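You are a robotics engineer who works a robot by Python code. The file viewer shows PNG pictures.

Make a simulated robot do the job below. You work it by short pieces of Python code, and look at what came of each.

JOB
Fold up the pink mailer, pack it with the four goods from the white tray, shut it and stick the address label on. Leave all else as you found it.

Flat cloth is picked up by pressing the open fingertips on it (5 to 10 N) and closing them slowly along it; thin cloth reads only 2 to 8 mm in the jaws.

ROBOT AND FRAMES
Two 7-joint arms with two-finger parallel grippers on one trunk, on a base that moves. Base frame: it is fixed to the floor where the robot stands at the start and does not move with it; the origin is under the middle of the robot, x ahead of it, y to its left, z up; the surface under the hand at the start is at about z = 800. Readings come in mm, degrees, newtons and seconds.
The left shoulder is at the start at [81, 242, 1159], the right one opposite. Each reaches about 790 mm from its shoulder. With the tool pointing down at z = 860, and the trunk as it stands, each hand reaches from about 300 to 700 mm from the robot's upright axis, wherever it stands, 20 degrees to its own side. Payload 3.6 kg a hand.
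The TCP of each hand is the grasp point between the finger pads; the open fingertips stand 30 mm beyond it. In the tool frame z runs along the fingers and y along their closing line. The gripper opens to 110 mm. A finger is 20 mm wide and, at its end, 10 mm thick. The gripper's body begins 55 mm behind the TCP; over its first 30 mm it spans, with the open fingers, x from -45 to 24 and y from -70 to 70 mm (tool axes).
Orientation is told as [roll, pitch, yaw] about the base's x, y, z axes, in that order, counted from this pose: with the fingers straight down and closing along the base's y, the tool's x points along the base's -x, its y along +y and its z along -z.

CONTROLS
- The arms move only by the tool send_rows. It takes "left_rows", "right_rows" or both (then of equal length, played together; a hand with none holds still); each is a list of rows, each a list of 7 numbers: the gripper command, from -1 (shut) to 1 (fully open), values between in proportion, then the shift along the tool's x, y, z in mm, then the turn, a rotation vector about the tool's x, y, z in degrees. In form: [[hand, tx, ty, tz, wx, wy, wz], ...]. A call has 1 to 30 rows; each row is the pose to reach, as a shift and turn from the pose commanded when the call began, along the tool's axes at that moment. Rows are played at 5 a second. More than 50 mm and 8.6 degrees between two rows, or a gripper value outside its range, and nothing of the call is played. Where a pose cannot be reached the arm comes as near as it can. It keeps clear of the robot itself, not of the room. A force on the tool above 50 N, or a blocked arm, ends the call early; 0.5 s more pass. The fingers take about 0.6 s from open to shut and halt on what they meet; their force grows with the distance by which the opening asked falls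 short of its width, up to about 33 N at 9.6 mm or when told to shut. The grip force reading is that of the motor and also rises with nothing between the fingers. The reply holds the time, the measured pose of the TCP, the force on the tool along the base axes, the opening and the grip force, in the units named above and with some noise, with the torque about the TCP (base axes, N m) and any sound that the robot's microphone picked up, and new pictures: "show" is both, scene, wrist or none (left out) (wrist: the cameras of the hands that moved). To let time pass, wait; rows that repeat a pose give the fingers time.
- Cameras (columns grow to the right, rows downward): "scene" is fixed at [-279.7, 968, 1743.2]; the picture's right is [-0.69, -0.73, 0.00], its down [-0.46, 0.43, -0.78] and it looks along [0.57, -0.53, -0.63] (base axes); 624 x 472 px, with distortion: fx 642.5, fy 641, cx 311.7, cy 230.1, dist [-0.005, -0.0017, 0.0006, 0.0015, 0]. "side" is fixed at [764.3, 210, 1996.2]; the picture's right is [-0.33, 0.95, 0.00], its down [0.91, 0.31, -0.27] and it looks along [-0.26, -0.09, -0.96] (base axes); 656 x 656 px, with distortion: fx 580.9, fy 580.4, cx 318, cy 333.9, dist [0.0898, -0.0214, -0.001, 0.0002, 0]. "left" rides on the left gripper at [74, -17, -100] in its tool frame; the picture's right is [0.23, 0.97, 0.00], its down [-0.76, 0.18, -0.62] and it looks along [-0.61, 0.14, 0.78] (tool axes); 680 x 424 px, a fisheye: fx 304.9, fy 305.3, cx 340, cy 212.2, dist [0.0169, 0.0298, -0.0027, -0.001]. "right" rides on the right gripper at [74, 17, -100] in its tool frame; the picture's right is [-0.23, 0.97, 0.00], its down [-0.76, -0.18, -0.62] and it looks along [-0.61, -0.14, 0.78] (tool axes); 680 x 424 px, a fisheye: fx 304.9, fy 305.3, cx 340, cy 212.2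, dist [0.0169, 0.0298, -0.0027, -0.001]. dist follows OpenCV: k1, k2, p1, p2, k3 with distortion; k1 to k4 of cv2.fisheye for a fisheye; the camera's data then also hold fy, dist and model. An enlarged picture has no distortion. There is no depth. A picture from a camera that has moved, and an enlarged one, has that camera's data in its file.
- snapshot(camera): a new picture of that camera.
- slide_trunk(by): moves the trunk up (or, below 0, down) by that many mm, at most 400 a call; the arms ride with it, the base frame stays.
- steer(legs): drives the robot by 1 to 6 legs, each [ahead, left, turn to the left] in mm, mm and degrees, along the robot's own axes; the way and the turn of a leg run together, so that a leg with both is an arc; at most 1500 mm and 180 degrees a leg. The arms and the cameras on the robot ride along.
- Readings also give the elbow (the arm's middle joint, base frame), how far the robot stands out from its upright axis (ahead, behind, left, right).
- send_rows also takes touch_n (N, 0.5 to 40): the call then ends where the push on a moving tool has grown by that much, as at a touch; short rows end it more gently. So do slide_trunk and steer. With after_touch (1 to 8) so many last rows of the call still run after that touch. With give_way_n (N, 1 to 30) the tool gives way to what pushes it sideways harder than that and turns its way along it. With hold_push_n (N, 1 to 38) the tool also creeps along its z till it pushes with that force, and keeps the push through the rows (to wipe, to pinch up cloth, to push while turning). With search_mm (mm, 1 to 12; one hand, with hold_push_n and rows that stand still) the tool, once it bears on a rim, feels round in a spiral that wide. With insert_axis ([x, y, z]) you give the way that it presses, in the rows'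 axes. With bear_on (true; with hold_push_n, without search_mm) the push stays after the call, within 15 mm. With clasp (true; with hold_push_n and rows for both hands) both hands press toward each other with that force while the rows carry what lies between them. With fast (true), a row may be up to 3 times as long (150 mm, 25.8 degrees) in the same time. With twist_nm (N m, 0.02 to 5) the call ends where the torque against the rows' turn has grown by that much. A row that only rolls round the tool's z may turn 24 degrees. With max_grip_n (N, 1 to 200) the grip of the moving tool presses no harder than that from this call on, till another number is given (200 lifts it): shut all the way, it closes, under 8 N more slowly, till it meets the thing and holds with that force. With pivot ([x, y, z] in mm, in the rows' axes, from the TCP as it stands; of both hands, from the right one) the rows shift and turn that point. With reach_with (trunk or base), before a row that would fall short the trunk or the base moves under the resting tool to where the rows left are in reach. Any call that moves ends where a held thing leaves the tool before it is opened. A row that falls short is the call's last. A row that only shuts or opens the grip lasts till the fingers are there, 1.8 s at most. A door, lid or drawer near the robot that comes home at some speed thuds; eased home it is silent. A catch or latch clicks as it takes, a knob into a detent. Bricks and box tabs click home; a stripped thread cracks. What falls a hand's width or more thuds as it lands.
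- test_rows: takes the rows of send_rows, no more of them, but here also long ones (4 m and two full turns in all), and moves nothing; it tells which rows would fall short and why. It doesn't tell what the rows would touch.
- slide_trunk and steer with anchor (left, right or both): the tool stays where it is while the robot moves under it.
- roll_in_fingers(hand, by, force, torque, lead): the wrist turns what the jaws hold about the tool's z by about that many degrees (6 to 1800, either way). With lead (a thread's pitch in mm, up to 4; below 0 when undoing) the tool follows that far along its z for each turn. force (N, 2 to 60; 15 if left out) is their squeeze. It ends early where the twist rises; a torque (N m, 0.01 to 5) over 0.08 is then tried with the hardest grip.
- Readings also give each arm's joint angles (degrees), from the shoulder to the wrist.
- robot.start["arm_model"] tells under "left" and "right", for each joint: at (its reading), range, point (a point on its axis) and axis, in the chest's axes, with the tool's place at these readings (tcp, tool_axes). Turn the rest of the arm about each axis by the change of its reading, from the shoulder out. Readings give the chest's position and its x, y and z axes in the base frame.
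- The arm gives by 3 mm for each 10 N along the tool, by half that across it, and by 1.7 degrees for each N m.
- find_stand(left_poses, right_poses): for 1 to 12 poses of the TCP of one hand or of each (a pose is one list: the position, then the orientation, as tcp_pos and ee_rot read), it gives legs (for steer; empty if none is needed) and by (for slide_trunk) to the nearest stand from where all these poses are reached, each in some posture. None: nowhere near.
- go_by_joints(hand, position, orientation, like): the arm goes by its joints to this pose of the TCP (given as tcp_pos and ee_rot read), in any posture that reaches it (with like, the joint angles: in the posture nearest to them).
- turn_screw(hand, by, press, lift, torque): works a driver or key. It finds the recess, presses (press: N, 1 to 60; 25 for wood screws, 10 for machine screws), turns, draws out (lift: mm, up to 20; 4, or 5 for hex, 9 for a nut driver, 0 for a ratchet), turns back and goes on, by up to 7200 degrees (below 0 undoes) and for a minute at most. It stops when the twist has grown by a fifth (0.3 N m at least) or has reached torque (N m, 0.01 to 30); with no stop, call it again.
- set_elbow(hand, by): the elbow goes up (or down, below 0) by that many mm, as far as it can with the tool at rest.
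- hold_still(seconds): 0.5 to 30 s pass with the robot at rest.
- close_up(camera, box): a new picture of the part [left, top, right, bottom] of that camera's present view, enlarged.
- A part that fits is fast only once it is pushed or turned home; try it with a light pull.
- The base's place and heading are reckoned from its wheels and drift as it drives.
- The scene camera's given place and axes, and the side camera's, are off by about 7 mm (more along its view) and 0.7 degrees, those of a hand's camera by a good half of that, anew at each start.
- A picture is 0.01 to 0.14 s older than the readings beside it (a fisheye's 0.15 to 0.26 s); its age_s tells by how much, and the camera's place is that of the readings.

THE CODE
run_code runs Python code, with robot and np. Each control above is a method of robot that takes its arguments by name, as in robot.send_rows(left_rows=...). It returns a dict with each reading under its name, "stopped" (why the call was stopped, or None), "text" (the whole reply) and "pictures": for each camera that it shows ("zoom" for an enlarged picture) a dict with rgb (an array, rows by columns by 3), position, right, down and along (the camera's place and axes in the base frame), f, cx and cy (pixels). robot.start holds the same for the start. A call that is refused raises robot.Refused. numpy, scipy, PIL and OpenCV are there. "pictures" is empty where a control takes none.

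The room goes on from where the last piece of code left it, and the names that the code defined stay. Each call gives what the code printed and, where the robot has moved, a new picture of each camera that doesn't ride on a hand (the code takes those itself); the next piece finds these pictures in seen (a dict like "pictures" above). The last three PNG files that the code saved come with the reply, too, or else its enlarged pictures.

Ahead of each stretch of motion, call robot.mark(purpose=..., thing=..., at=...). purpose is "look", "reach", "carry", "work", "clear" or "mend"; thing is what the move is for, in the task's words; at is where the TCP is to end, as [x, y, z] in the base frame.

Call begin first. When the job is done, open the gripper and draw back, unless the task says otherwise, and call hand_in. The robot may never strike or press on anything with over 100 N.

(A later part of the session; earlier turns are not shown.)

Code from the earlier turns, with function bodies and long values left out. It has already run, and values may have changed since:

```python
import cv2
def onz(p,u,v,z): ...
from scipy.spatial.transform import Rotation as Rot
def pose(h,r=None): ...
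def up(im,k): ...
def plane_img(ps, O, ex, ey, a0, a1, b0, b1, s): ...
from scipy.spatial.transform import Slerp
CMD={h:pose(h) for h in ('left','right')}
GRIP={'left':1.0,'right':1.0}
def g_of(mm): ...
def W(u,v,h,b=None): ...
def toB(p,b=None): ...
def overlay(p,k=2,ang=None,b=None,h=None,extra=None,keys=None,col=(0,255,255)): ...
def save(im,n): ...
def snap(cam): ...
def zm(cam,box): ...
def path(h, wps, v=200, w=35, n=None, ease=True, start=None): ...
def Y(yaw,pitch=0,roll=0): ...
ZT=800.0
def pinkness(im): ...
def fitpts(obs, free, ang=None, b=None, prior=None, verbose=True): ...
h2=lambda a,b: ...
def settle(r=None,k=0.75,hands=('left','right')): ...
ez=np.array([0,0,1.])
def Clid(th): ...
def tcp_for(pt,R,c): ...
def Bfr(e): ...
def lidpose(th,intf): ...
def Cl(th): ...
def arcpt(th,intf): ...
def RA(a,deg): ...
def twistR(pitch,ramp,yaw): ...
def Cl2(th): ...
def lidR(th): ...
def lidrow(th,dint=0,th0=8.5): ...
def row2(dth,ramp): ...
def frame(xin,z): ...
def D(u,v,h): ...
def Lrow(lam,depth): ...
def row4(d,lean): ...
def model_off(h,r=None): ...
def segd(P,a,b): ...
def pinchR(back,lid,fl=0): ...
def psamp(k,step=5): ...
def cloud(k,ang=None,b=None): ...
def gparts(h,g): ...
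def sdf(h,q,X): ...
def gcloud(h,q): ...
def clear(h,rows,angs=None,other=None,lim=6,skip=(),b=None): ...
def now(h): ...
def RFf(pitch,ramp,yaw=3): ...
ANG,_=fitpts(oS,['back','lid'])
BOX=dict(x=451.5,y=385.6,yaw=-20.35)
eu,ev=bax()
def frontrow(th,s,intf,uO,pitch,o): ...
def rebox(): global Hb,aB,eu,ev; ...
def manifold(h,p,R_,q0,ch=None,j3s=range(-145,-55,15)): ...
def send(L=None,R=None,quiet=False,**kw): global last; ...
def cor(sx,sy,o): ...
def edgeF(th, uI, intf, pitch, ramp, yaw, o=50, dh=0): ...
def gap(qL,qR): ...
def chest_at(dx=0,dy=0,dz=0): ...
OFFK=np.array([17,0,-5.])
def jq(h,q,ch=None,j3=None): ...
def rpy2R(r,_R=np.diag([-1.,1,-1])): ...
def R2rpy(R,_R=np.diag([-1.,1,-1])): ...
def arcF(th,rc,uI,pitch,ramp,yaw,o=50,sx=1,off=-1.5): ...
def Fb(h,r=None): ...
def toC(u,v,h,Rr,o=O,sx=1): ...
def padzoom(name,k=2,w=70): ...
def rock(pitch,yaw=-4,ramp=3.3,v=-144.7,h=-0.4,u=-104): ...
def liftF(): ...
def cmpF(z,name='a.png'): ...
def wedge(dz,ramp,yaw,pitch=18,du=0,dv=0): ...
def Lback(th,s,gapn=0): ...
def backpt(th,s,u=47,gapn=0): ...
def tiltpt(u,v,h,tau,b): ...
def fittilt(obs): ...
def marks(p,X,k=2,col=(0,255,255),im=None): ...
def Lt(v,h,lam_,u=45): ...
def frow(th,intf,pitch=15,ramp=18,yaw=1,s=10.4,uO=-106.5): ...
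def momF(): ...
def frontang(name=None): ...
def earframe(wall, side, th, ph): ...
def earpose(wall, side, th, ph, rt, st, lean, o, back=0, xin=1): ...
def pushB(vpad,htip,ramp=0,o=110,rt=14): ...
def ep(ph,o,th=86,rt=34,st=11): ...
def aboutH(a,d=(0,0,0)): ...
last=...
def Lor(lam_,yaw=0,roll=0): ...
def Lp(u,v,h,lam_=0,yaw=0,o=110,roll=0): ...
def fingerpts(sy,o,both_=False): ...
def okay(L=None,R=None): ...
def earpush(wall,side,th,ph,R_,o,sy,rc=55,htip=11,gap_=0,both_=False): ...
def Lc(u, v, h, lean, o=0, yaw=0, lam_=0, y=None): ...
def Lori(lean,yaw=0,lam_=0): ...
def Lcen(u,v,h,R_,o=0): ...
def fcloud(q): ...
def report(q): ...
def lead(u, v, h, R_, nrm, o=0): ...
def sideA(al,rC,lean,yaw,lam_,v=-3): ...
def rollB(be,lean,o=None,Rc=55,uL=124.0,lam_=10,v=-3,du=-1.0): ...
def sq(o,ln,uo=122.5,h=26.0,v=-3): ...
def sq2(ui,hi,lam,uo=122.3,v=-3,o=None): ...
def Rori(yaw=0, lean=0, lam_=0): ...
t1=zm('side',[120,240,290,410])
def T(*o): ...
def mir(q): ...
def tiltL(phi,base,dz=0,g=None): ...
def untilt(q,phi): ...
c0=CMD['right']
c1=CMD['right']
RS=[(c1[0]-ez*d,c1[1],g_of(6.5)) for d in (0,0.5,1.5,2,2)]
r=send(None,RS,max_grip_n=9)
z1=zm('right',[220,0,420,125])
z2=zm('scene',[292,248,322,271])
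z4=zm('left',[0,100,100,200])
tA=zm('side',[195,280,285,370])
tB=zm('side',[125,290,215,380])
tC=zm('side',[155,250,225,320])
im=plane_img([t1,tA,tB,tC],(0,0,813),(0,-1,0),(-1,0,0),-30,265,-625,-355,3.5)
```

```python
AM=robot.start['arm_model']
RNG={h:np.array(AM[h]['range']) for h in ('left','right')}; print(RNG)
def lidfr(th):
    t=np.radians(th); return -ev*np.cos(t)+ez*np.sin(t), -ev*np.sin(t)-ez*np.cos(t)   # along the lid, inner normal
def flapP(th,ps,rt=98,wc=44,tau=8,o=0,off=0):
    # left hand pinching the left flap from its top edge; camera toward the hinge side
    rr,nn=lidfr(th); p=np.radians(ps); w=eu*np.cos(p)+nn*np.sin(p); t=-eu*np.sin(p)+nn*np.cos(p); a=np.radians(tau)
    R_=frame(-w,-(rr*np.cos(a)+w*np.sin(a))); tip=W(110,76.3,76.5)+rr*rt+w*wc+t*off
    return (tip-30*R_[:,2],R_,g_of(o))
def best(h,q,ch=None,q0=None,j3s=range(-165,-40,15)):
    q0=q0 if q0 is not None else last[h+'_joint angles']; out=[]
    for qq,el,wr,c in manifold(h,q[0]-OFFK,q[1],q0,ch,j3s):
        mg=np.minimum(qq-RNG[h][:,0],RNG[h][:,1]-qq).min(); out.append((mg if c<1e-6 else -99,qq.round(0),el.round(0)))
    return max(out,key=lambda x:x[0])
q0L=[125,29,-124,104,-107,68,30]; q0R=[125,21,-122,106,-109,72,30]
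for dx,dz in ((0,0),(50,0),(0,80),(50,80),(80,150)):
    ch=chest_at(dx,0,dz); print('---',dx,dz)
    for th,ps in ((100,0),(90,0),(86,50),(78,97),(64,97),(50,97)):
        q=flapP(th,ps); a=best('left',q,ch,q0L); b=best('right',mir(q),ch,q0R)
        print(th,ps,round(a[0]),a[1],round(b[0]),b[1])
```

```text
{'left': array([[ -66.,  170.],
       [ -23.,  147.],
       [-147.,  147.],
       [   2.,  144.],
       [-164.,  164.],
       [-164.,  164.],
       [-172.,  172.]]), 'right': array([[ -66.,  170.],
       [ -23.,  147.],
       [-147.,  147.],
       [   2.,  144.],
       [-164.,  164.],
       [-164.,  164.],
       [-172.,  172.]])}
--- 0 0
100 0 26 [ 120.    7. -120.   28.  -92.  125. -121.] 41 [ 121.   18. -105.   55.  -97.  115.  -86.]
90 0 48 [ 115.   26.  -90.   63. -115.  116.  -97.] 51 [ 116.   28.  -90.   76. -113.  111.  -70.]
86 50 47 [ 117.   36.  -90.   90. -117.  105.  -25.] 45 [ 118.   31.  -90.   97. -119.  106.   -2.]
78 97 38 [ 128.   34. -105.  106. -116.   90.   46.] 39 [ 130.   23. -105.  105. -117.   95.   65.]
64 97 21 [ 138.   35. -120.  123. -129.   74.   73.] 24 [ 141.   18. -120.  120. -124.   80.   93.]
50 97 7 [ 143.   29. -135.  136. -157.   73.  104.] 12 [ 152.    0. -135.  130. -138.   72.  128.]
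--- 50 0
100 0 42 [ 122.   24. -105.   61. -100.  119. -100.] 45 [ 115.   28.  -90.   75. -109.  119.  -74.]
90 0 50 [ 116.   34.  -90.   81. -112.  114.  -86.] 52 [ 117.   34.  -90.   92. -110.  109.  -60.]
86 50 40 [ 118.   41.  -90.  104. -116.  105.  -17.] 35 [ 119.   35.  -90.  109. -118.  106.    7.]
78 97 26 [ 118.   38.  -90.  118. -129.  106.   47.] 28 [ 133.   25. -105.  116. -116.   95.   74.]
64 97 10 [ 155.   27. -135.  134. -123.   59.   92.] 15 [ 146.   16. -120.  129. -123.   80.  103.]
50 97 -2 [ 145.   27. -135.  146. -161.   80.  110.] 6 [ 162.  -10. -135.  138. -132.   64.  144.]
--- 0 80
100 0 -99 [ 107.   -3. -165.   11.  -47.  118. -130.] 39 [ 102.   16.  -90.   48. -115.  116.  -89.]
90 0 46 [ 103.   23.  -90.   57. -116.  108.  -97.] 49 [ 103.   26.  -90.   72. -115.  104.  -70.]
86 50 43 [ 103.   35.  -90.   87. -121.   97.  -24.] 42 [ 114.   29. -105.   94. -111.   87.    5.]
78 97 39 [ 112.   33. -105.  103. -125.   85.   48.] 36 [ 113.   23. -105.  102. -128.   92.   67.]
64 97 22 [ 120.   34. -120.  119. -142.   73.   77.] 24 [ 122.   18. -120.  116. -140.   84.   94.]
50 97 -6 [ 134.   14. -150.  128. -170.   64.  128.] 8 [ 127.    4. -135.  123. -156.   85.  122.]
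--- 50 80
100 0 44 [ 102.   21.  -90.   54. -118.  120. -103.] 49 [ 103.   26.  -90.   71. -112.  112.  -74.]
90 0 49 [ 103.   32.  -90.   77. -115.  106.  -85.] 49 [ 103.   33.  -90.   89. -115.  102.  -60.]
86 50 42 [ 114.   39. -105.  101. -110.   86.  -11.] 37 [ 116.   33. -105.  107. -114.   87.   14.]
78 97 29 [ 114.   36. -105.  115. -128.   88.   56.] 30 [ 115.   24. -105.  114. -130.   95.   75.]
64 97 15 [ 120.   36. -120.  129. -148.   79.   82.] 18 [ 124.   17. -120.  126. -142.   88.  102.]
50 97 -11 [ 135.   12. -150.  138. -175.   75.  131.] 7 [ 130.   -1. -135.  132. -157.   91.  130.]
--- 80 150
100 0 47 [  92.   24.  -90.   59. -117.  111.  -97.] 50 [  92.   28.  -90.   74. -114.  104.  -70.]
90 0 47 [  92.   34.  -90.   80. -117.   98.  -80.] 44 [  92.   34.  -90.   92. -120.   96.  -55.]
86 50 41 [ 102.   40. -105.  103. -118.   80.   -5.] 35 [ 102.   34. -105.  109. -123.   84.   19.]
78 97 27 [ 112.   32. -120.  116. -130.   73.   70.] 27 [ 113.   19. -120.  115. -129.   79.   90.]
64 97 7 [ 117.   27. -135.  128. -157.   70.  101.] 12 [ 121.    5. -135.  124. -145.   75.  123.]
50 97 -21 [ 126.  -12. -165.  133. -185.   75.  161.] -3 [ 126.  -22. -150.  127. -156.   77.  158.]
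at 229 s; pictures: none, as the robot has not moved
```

```python
for dx,dy,dz,tau in ((0,0,0,2),(0,30,0,2),(-20,0,0,2),(-15,0,-50,2),(0,-60,0,2)):
    ch=chest_at(dx,dy,dz); print('---',dx,dy,dz,tau)
    for th,ps in ((100,0),(90,0),(64,97),(52,97),(46,97)):
        q=flapP(th,ps,rt=104,wc=42,tau=tau); a=best('left',q,ch,q0L); b=best('right',mir(q),ch,q0R)
        print(th,ps,round(a[0]),a[1],round(b[0]),b[1])
# picks and places for the right hand
def down(x,y,z,yaw,lam_=0): 
    R_=RA(np.array([0,1.,0]),-lam_)@Y(yaw); return (tcp_for((x,y,z),R_,(0,0,30)),R_,0)
print(R2rpy(down(0,0,0,0,10)[1]))
for nm,q in (('pins',down(445,-34,806,-102)),('wire',down(559,-184,806,-99)),('petals',down(541,-67,806,0,10)),('ribbon',down(437,-174,806,-6,10)),('wire up',down(559,-184,860,-99))):
    print(nm,best('right',q,None,[125,21,-122,106,-109,72,-60]))
```

```text
--- 0 0 0 2
100 0 22 [ 120.    3. -120.   24. -100.  129. -125.] 37 [ 121.   14. -105.   50. -105.  123.  -90.]
90 0 42 [ 123.   22. -105.   62. -105.  111.  -94.] 45 [ 117.   24.  -90.   73. -119.  119.  -74.]
64 97 25 [ 139.   34. -120.  119. -117.   73.   65.] 28 [ 129.   24. -105.  116. -129.   96.   77.]
52 97 13 [ 134.   38. -120.  131. -144.   78.   82.] 17 [ 139.   17. -120.  127. -137.   86.  102.]
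46 97 8 [ 143.   30. -135.  136. -154.   70.  103.] 13 [ 135.   15. -120.  131. -150.   95.  106.]
--- 0 30 0 2
100 0 9 [ 118.   -6. -135.   11.  -88.  134. -132.] 41 [ 122.   18. -105.   53. -106.  123.  -92.]
90 0 42 [ 116.   19.  -90.   60. -122.  121.  -96.] 44 [ 117.   28.  -90.   75. -120.  120.  -76.]
64 97 28 [ 127.   33. -105.  116. -127.   87.   61.] 24 [ 142.   25. -120.  120. -117.   79.   84.]
52 97 15 [ 135.   31. -120.  129. -142.   77.   86.] 13 [ 138.   23. -120.  131. -141.   88.   99.]
46 97 10 [ 145.   21. -135.  134. -151.   69.  110.] 10 [ 150.   10. -135.  134. -142.   74.  123.]
--- -20 0 0 2
100 0 -99 [ 119.   -5. -165.   11.  -58.  130. -135.] 31 [ 119.    8. -105.   37. -108.  127. -100.]
90 0 41 [ 122.   18. -105.   52. -106.  113. -100.] 43 [ 116.   21.  -90.   66. -121.  120.  -78.]
64 97 30 [ 126.   37. -105.  114. -127.   86.   55.] 32 [ 127.   24. -105.  112. -129.   95.   74.]
52 97 17 [ 133.   37. -120.  127. -142.   75.   80.] 21 [ 137.   17. -120.  123. -137.   85.   99.]
46 97 12 [ 142.   30. -135.  132. -152.   67.  101.] 14 [ 133.   16. -120.  127. -150.   94.  103.]
--- -15 0 -50 2
100 0 -99 [ 127.   -5. -165.   11.  -63.  139. -141.] 32 [ 128.   10. -105.   43. -108.  132.  -99.]
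90 0 40 [ 130.   19. -105.   56. -106.  118. -101.] 38 [ 125.   21.  -90.   68. -120.  126.  -80.]
64 97 28 [ 124.   39.  -90.  116. -131.  102.   46.] 30 [ 139.   24. -105.  114. -120.   95.   73.]
52 97 14 [ 146.   38. -120.  130. -132.   75.   78.] 19 [ 151.   17. -120.  125. -125.   81.   99.]
46 97 9 [ 156.   30. -135.  135. -141.   64.   99.] 14 [ 148.   15. -120.  130. -137.   88.  105.]
--- 0 -60 0 2
100 0 28 [ 118.   13. -105.   30. -119.  134. -129.] 27 [ 115.    4.  -90.   42. -123.  132.  -92.]
90 0 42 [ 124.   29. -105.   63. -108.  113. -101.] 37 [ 117.   14.  -90.   67. -119.  118.  -70.]
64 97 23 [ 139.   46. -120.  121. -119.   75.   56.] 36 [ 129.   13. -105.  108. -126.   95.   81.]
52 97 10 [ 146.   45. -135.  134. -140.   65.   82.] 26 [ 141.    4. -120.  118. -129.   81.  107.]
46 97 5 [ 141.   48. -135.  139. -157.   71.   89.] 22 [ 138.    2. -120.  122. -141.   90.  112.]
[  0. -10.   0.]
pins (np.float64(39.686712226734926), array([ 107.,   67., -105.,  104., -120.,   93.,  -68.]), array([ 187., -183., 1092.]))
wire (np.float64(41.97097290672074), array([ 103.,   49., -105.,   44., -107.,   94., -116.]), array([ 263., -125., 1081.]))
petals (np.float64(0.38935110068379686), array([ 125.,   54., -135.,   86.,  -96.,   65., -172.]), array([ 234., -146., 1145.]))
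ribbon (np.float64(-6.92335877268718), array([ 146.,   79., -150.,   97., -108.,   72., -179.]), array([ 110., -211., 1121.]))
wire up (np.float64(42.0), array([ 110.,   51., -105.,   46., -112.,  102., -118.]), array([ 259., -129., 1106.]))
at 229 s; pictures: none, as the robot has not moved
```

```python
GOODS=dict(pins=dict(c=(444.5,-34.3),yaw=-11.5,sz=(79.3,49.3),top=813),wire=dict(c=(558.7,-185.4),yaw=-9.3,sz=(39.5,99),top=814.8),petals=dict(c=(540.7,-67.7),yaw=0,sz=(57.5,94.5),top=815.5),ribbon=dict(c=(434.5,-177),yaw=0,sz=(56,56),top=813))
def gout(k,z=None):
    g=GOODS[k]; a,b=np.array(g['sz'])/2; Rz=RA(ez,g['yaw']); c=np.array([*g['c'],z or g['top']])
    if k=='ribbon': return np.array([c+a*np.array([np.cos(t),np.sin(t),0]) for t in np.linspace(0,6.28,13)[:-1]])
    return np.array([c+Rz@[sx*a,sy*b,0] for sx,sy in ((1,1),(1,-1),(-1,-1),(-1,1))])
def dn(p,yaw,pit=0,o=50):
    # fingertips' middle at p; pit: lean about the closing line, toward the camera's side
    R_=RA(ez,yaw)@RA(np.array([0,1.,0]),-pit)@Y(0); return (tcp_for(p,R_,(0,0,30)),R_,g_of(o))
pR,RR=pose('right',last); pL,RL=pose('left',last)
a0=(pR+ez*0.5,CMD['right'][1],g_of(20)); a1=(pR+ez*6,CMD['right'][1],g_of(34))
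a2=(pR+ez*66,Rori(-12,0,7),g_of(42))
a3=dn((447,110,915),-62,0,75); a4=dn((444.5,-30,865),-100,0,95); a5=dn((444.5,-34.3,838),-101.5,0,95)
PR=[a0,a1]+path('right',[a2,a3,a4,a5],v=230,w=40,start=a1)
b0=(pL+ez*0.3,CMD['left'][1],g_of(20)); b1=(pL+ez*6,CMD['left'][1],g_of(34))
b2=(pL+ez*78,Lori(0,5,8),g_of(42)); b3=(W(200,5,235),RA(ez,88)@Y(BOX['yaw']),g_of(50))
PL=[b0,b1]+path('left',[b2,b3],v=200,w=40,start=b1)
print(len(PL),len(PR))
clear('right',PR,lim=7); print('--'); clear('left',PL,lim=7); print(okay(PL,PR)); print(best('left',b3,None,q0L))
```

```text
16 16
0 outR:fin-=6 spR:fin+=4 inR:fin+=4
--
0 ebL:tip+=6 efL:tip+=6 outL:fin+=3 spL:fin+=3
True
(np.float64(39.75858962610175), array([ 130.,   38., -105.,   85., -108.,  114.,  -91.]), array([ 276.,  745., 1202.]))
at 229 s; pictures: scene, side
```

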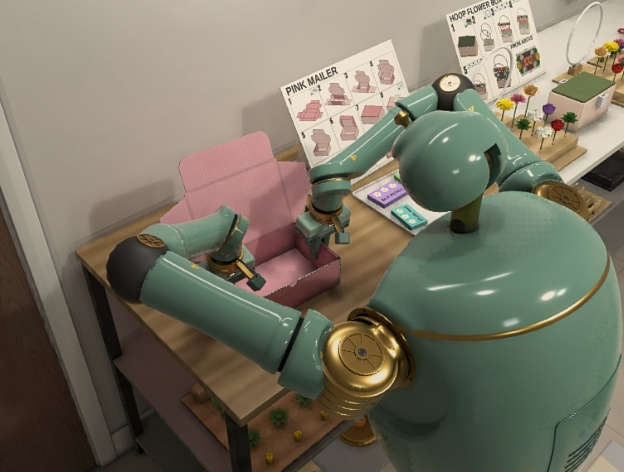

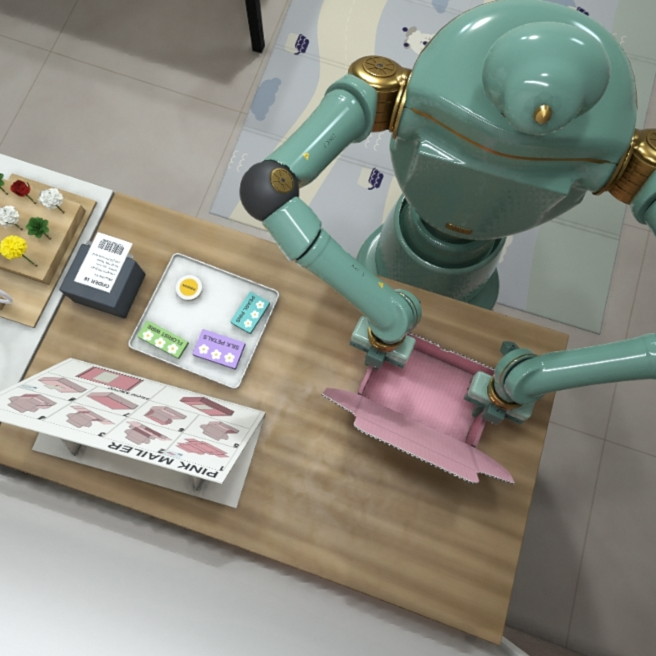

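```python
robot.mark(purpose='clear',thing='pink mailer',at=[float(x) for x in a2[0]])
r=send([b0,(b0[0],b0[1],b1[2]),b1],[a0,(a0[0],a0[1],a1[2]),a1])
if r['left_opening']>25 and r['right_opening']>25:
    settle()
    robot.mark(purpose='reach',thing='pearl pins',at=[float(x) for x in a5[0]])
    if okay(PL[2:],PR[2:]): r=send(PL[2:],PR[2:])
p1=zm('side',[330,300,530,500]); p3=snap('right'); p2=zm('scene',[210,205,360,318])
save(overlay(p1,1),'a.png'); save(overlay(p3,2,keys=['base'],extra=np.vstack([gout(k) for k in GOODS])),'c.png'); save(p2['rgb'],'b.png')
```

```text
t=231.2 stopped=None
 left: [497.2, 477.4, 855.1] rot [-0.2, -9.8, -6.1] F [0.3, -0.1, -0.5] T [-0.03, 0.0, -0.02] open 34.1 gf 0.0 dcmd [0.9, -1.1, -0.3]
 right: [470.4, 247.9, 867.8] rot [-0.1, -10.1, -6.2] F [0.6, -0.6, 0.1] T [0.0, -0.01, 0.01] open 34.1 gf 0.0 dcmd [1.3, 1.1, 0.5]
  | left joints allow a turn about the tool's z of: [30.0, -340.0]
  | right joints allow a turn about the tool's z of: [320.0, -50.0]
  | stops so far: 1, the hardest at 68 N
t=235.2 stopped=None
 left: [516.1, 561.4, 1035.6] rot [0.1, -0.1, 81.8] F [0.0, -0.7, 0.6] T [-0.01, -0.03, -0.01] open 49.4 gf 0.0 dcmd [0.5, -0.6, 0.6]
 right: [442.9, -36.5, 865.5] rot [-0.1, -0.1, -101.4] F [0.5, -0.8, 0.0] T [-0.01, 0.0, -0.01] open 95.1 gf 0.1 dcmd [-1.6, -2.2, -2.5]
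  | left joints allow a turn about the tool's z of: [80.0, -260.0]
  | right joints allow a turn about the tool's z of: [240.0, -100.0]
  | stops so far: 1, the hardest at 68 N
at 235 s; pictures: scene, side, a.png, c.png, b.png
```

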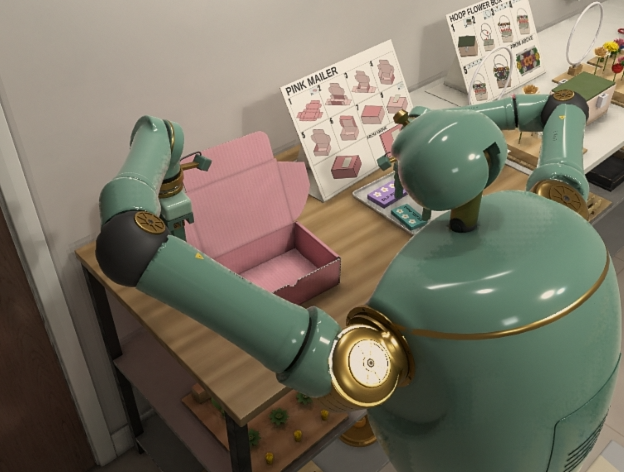

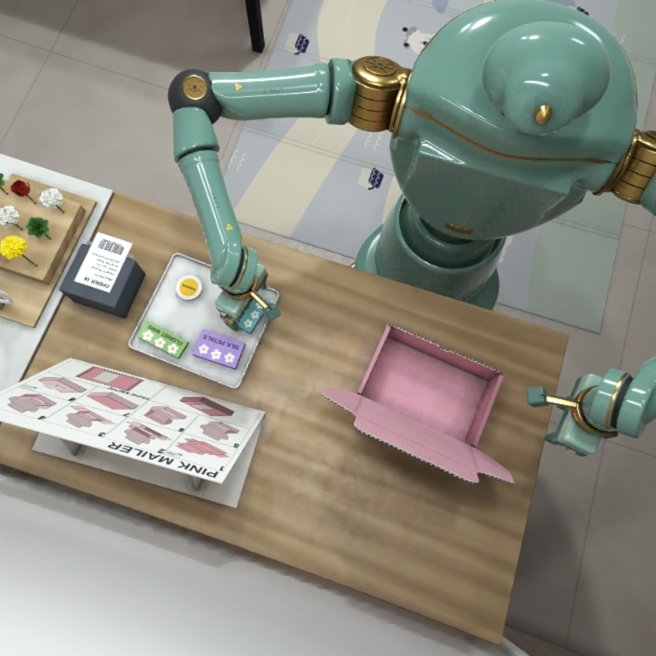

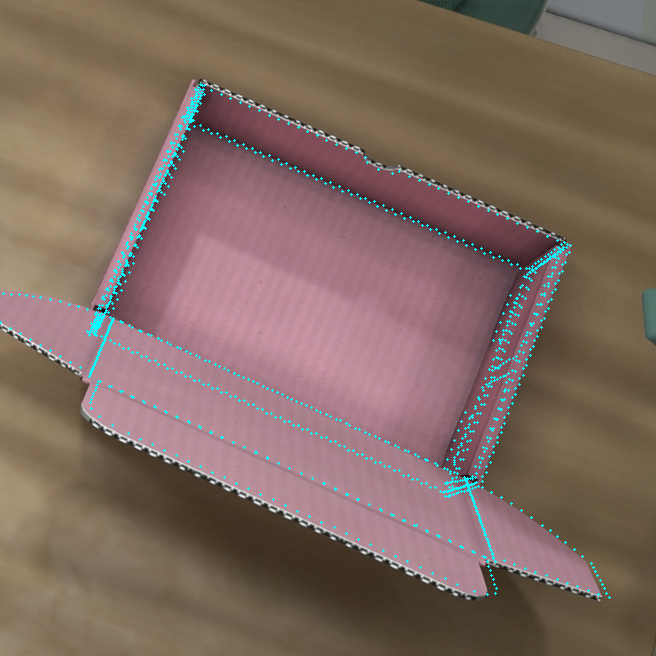

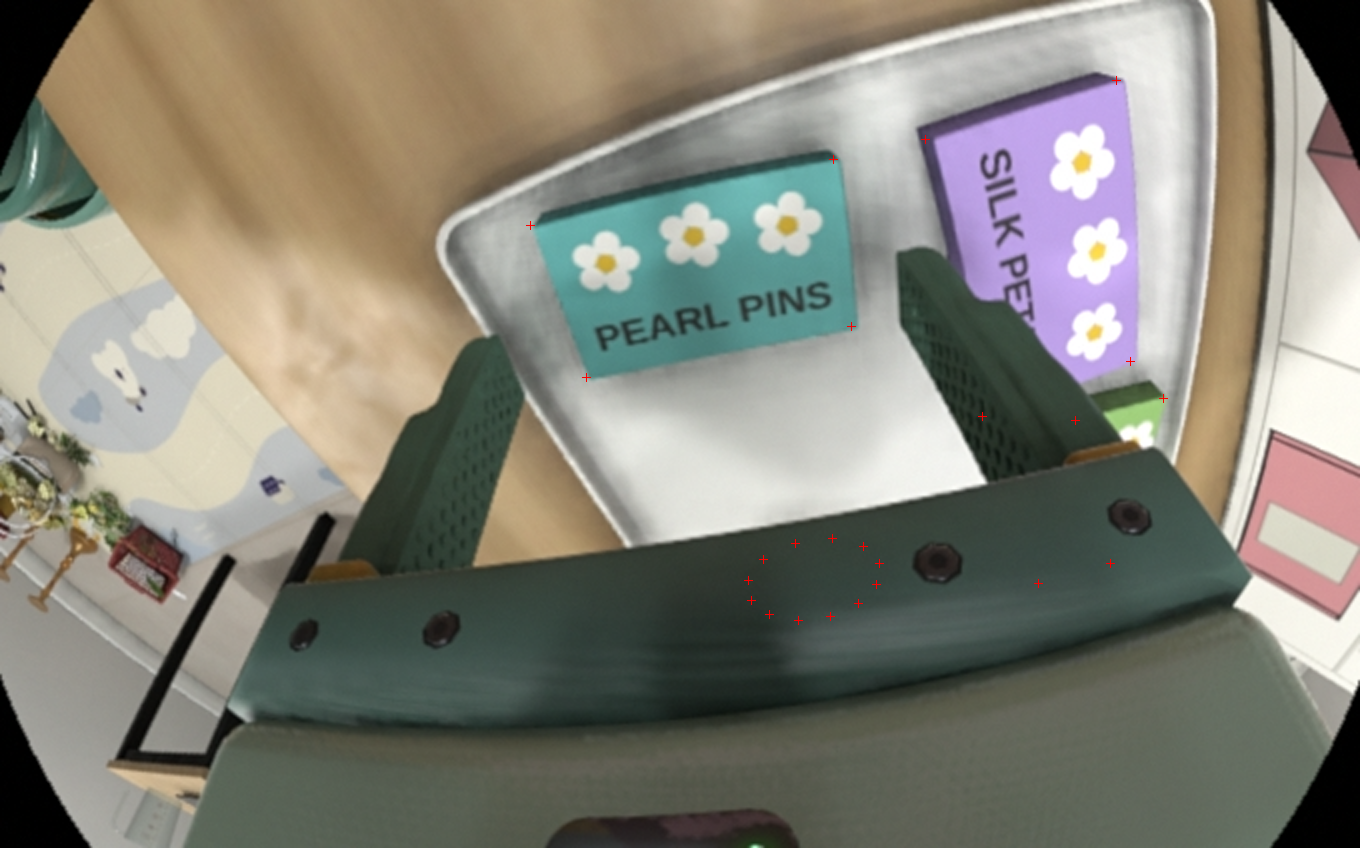

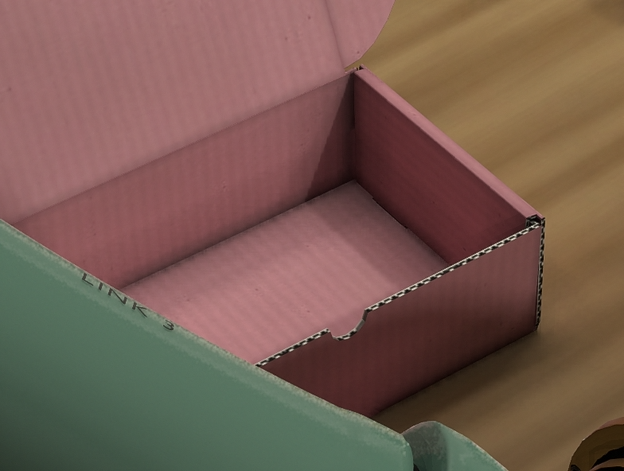

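```python
pa=zm('side',[345,310,425,400]); pb=zm('side',[450,360,530,490]); pc=zm('scene',[170,120,330,240])
save(pa['rgb'],'a.png'); save(pb['rgb'],'b.png'); save(pc['rgb'],'c.png')
for px in [(534,226),(839,160),(857,326),(588,378)]: print(onz(p3,*h2(*px),813).round(1))
for px in [(1124,80),(934,135)]: print(onz(p3,*h2(*px),815.5).round(1))
print(onz(p3,*h2(1165,398),814.8).round(1), gout('wire').round(1))
```

```text
[411.5  -2.9 813. ]
[489.7 -18.9 813. ]
[480. -67. 813.]
[401.  -51.1 813. ]
[572.1 -21.1 815.5]
[514.6 -20.2 815.5]
[ 587.2 -140.   814.8] [[ 586.2 -139.7  814.8]
 [ 570.2 -237.4  814.8]
 [ 531.2 -231.1  814.8]
 [ 547.2 -133.4  814.8]]
at 235 s; pictures: a.png, b.png, c.png
```

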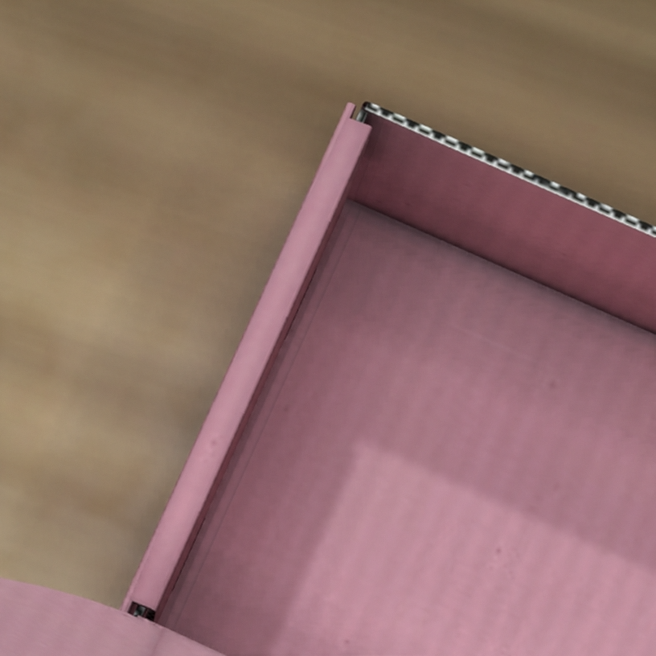

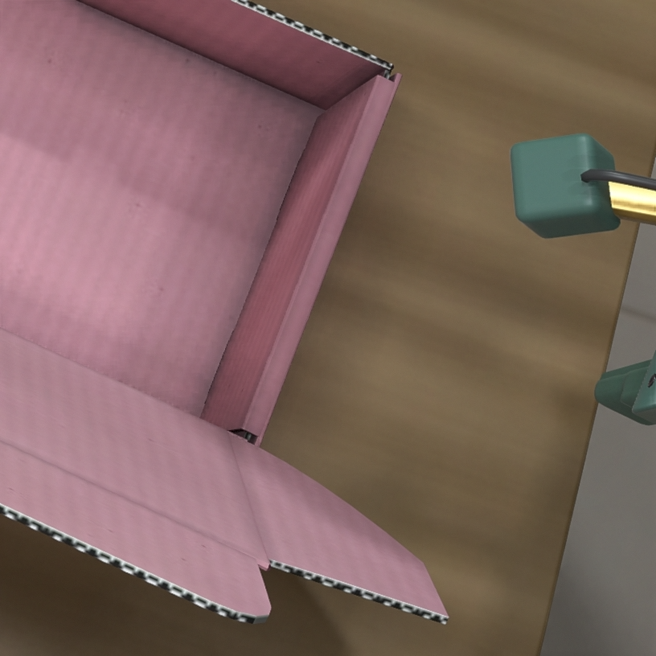

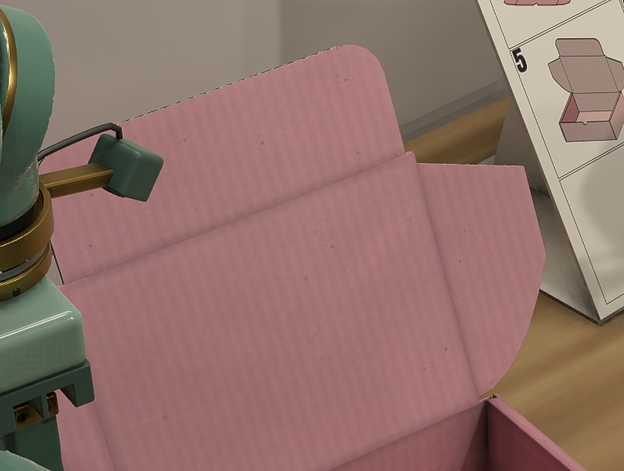

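```python
obs=[(pa,(350,103),'outR',(-196.5,-77.5)),(pa,(124,607),'outR',(-196.5,77.5)),(pa,(366,105),'front',(-117.5,-151.3)),(pb,(399,74),'outL',(196.5,-77.5)),(pb,(260,443),'outL',(196.5,77.5)),(pb,(392,66),'front',(117.5,-151.3)),(pb,(447,620),'flL',(175.5,271)),(pb,(420,562),'flL',(175.5,217,3)),(pb,(267,568),'lid',(110,301.5)),(pc,(524,166),'flR',(-175.5,271)),(pc,(545,255),'flR',(-175.5,217)),(pc,(413,152),'lid',(-110,301.5))]
an,bb=fitpts(obs,['x','y','yaw','front','lid','outL','outR'])
BOX.update(bb); rebox(); ANG.update(front=an['front'],lid=an['lid'])
for k in GOODS: GOODS[k]['c']=(GOODS[k]['c'][0]+1.2,GOODS[k]['c'][1]-0.5)
def carry(k,gq,uv,yaw,pit,o,zc=103,v=220,w=42):
    # from the grasp to the place in the box
    pl=dn(W(uv[0],uv[1],6.3),BOX['yaw']+yaw,pit,o)
    Rm=Slerp([0,1],Rot.from_matrix([gq[1],pl[1]]))
    up1=(gq[0]+ez*35+(pl[0]-gq[0])*0.02,Rm(0.02).as_matrix(),-1)
    e=W(-150,uv[1],0); m1=(np.array([e[0],e[1]-45,ZT+zc+34]),Rm(0.6).as_matrix(),-1)
    m2=(pl[0]+ez*(zc-6)-eu*14,Rm(0.97).as_matrix(),-1)
    m3=(pl[0]+ez*48,pl[1],-1)
    return path('right',[up1,m1,m2,m3,(pl[0]+ez*12,pl[1],-1)],v=v,w=w,start=(gq[0],gq[1],-1)),pl
g=GOODS['pins']; gq=dn((*g['c'],805.3),-101.5,0,95)
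PC,pl=carry('pins',gq,(49,-22),0,0,91)
for q in PC: print(toB(q[0]).round(0),R2rpy(q[1]).round(0))
clear('right',[(q[0],q[1],g_of(80)) for q in PC]+[pl],other=[pose('left',last)+(GRIP['left'],)],lim=7); print(okay(None,[gq]+PC+[pl]))
```

```text
{'x': 487.5, 'y': 361.4, 'yaw': -6.4, 'front': 88.4, 'lid': -23.3, 'outL': 89.1, 'outR': 89.4} res mm [1.2 0.2 0.5 1.1 0.8 0.5 0.7 1.2 0.9 1.6 1.2 1.9]
[-396.    2.   50.] [   0.    0. -101.]
[-385.    2.   76.] [  0.   0. -97.]
[-368.    0.   91.] [  0.   0. -90.]
[-346.   -2.  105.] [  0.   0. -82.]
[-321.   -5.  116.] [  0.   0. -75.]
[-292.   -8.  125.] [  0.   0. -68.]
[-261.  -11.  131.] [  0.   0. -60.]
[-230.  -14.  135.] [  0.   0. -53.]
[-198.  -17.  137.] [  0.   0. -45.]
[-162.  -19.  137.] [  0.   0. -39.]
[-118.  -21.  137.] [  0.   0. -33.]
[-71. -22. 136.] [  0.   0. -27.]
[-26. -22. 136.] [  0.   0. -21.]
[ 11. -22. 135.] [  0.   0. -15.]
[ 35. -22. 133.] [ 0.  0. -9.]
[ 48. -22.  99.] [ 0.  0. -7.]
[ 49. -22.  61.] [ 0.  0. -6.]
[ 49. -22.  48.] [ 0.  0. -6.]
15 OTHER:wrist=11
18 base:tip+=3 spL:blk+=3 inL:blk+=3
True
at 235 s; pictures: scene, side
```

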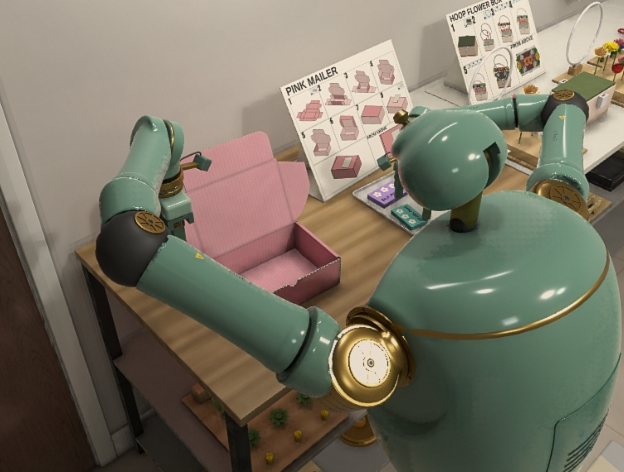

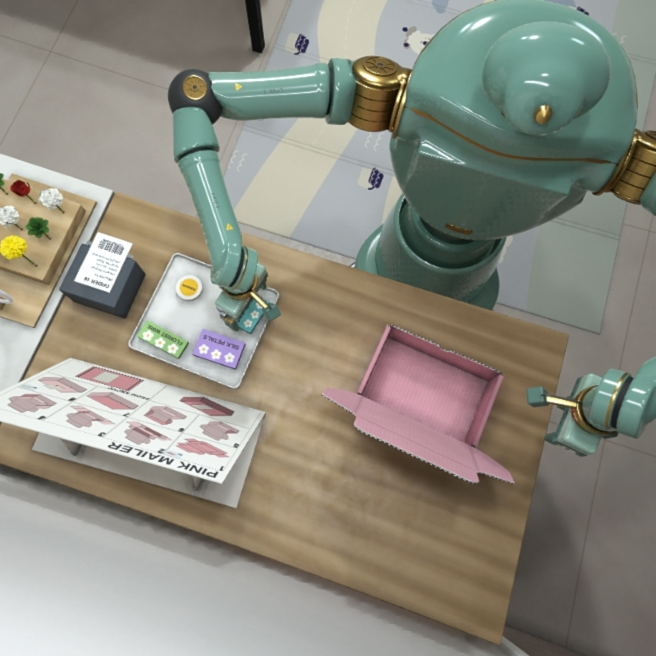

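```python
settle(k=0.9,hands=('right',))
P=path('right',[gq],v=70)
robot.mark(purpose='reach',thing='pearl pins',at=[float(x) for x in gq[0]])
r=send(None,P)
if not r['stopped'] and r['right_ft_force'][2]<6:
    r=send(None,[(gq[0],gq[1],-1)],max_grip_n=12)
p3=snap('right'); save(up(p3['rgb'],2),'c.png')
```

```text
t=236.3 stopped=None
 left: [516.1, 561.3, 1035.7] rot [0.1, -0.1, 81.8] F [1.3, -0.6, 0.4] T [0.03, 0.01, -0.02] open 49.4 gf 0.0 dcmd [0.5, -0.7, 0.7]
 right: [447.3, -34.5, 837.7] rot [-0.2, -0.1, -101.4] F [-0.4, 0.3, -0.4] T [0.0, 0.0, 0.03] open 95.1 gf 0.0 dcmd [1.6, 0.3, 2.4]
  | right joints allow a turn about the tool's z of: [240.0, -100.0]
  | stops so far: 1, the hardest at 68 N
t=238.1 stopped=None
 left: [516.1, 561.4, 1035.6] rot [0.1, -0.1, 81.8] F [0.0, -0.4, 0.2] T [0.01, -0.01, 0.0] open 49.4 gf 0.0 dcmd [0.5, -0.6, 0.6]
 right: [446.8, -34.6, 838.7] rot [0.3, 0.2, -101.8] F [1.0, 0.4, 0.2] T [0.03, -0.02, -0.03] open 79.4 gf 9.8 dcmd [1.1, 0.2, 3.4]
  | left_mean force: [0.1, 0.02, -0.23]
  | right_mean force: [0.02, 0.17, 0.11]
  | right joints allow a turn about the tool's z of: [240.0, -100.0]
  | stops so far: 1, the hardest at 68 N
at 238 s; pictures: scene, side, c.png
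```

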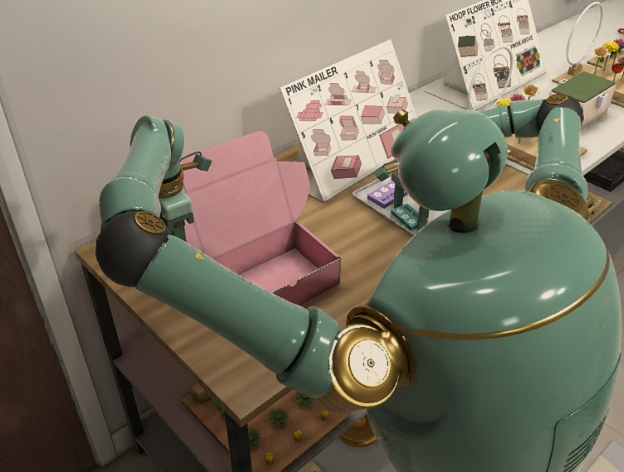

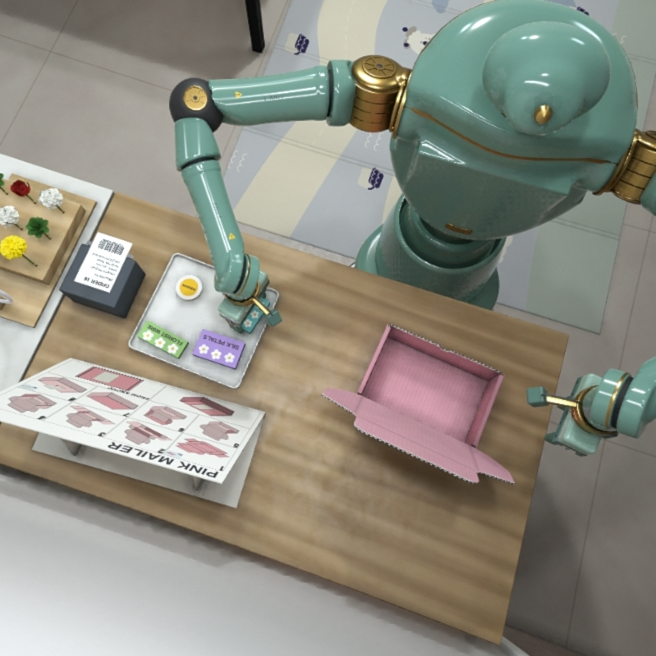

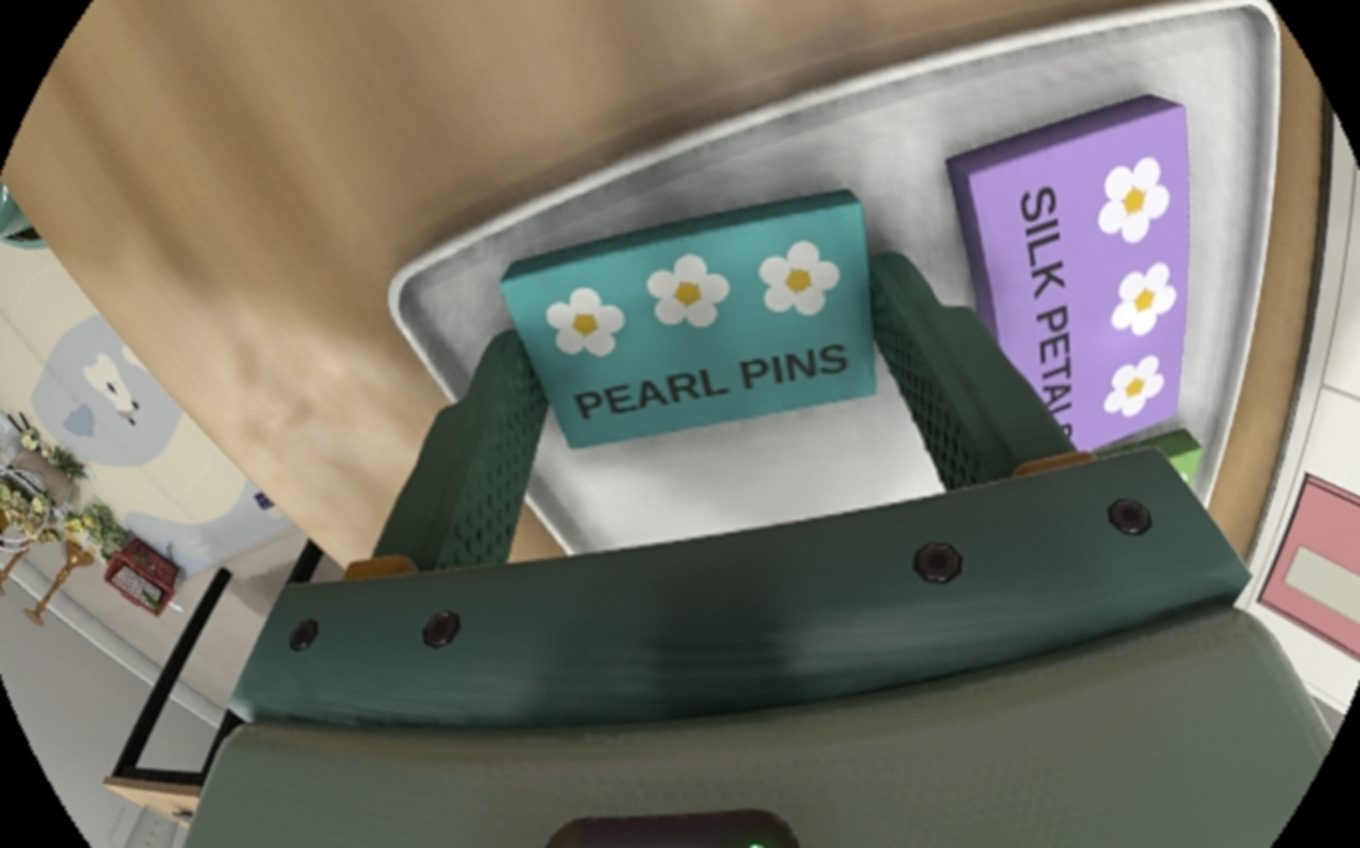

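```python
z=zm('scene',[385,195,430,232]); z2=zm('right',[400,90,490,200]); z3=zm('right',[220,120,310,230])
save(z['rgb'],'a.png'); save(z2['rgb'],'b.png'); save(z3['rgb'],'c.png')
```

```text
at 238 s; pictures: a.png, b.png, c.png
```

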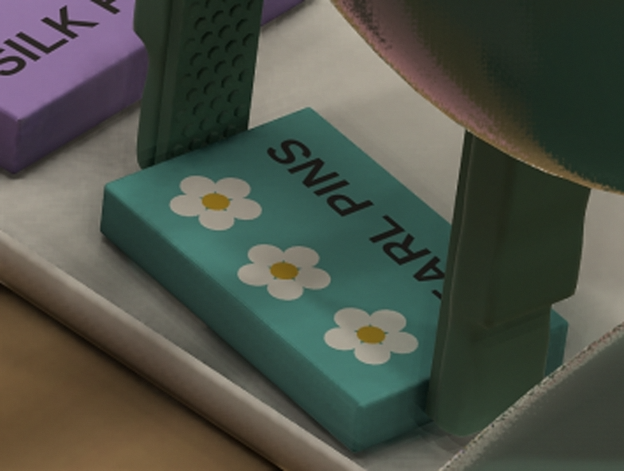

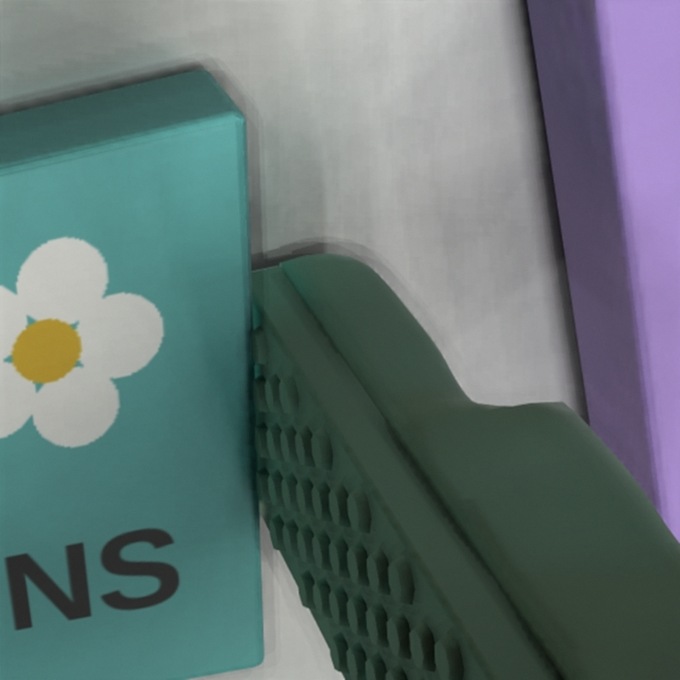

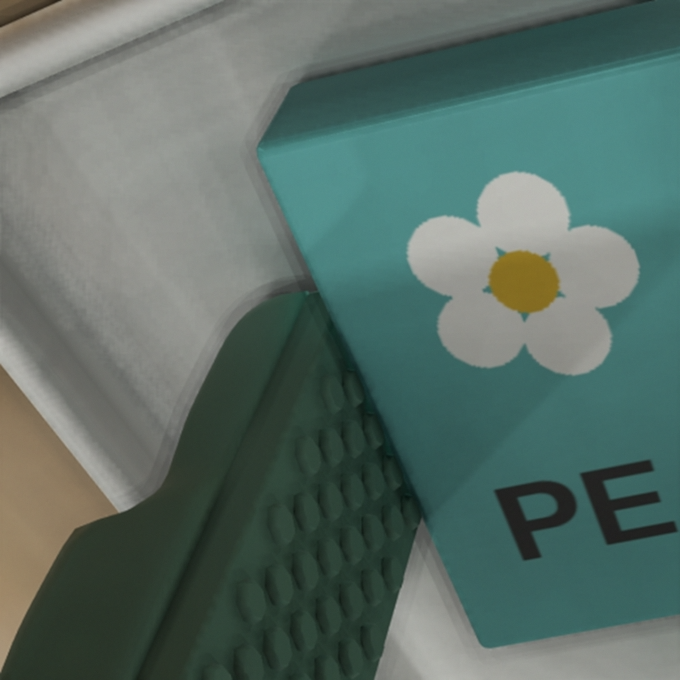

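```python
def carry(gq,uv,yaw,pit,o,ht,zc=104,v=220,w=42):
    pl=dn(W(uv[0],uv[1],ht),BOX['yaw']+yaw,pit,o)
    Rm=Slerp([0,1],Rot.from_matrix([gq[1],pl[1]]))
    up1=(gq[0]+ez*35+(pl[0]-gq[0])*0.02,Rm(0.02).as_matrix(),-1)
    e=W(-195,min(uv[1],-5),0); m1=(np.array([e[0],e[1],ZT+zc+33]),Rm(0.6).as_matrix(),-1)
    m2=(pl[0]+ez*(zc-ht-2)-eu*(22 if uv[0]>0 else 6)-ev*max(0,uv[1])*0.35,Rm(0.97).as_matrix(),-1)
    m3=(pl[0]+ez*50-eu*(3 if uv[0]>0 else 0)-ev*max(0,uv[1])*0.1,pl[1],-1)
    return path('right',[up1,m1,m2,m3,(pl[0]+ez*12,pl[1],-1)],v=v,w=w,start=(gq[0],gq[1],-1)),pl
settle(k=0.7,hands=('right',))
PC,pl=carry(CMD['right'],(46,-22),0,0,89,9.5)
clear('right',[(q[0],q[1],g_of(80)) for q in PC]+[pl],other=[pose('left',last)+(GRIP['left'],)],lim=7)
if okay(None,PC+[pl]):
    robot.mark(purpose='carry',thing='pearl pins',at=[float(x) for x in pl[0]])
    r=send(None,PC)
p3=snap('right'); save(overlay(p3,2,keys=['base','front','inL','inR']),'c.png')
print(toB(pose('right',last)[0]))
```

```text
14 OTHER:wrist=19
17 base:tip+=6
t=242.6 stopped=None
 left: [516.1, 561.6, 1035.5] rot [0.1, -0.1, 81.8] F [-0.4, -0.3, 0.4] T [-0.02, 0.01, -0.01] open 49.4 gf 0.0 dcmd [0.5, -0.4, 0.5]
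 right: [469.5, 411.0, 849.7] rot [0.0, 0.3, -6.3] F [0.1, -0.8, -0.9] T [0.03, -0.04, 0.01] open 79.4 gf 9.7 dcmd [-1.2, 1.4, -1.8]
  | right joints allow a turn about the tool's z of: [310.0, -40.0]
  | stops so far: 1, the hardest at 68 N
[ 47.28400987 -23.3850053   49.7       ]
at 243 s; pictures: scene, side, c.png
```

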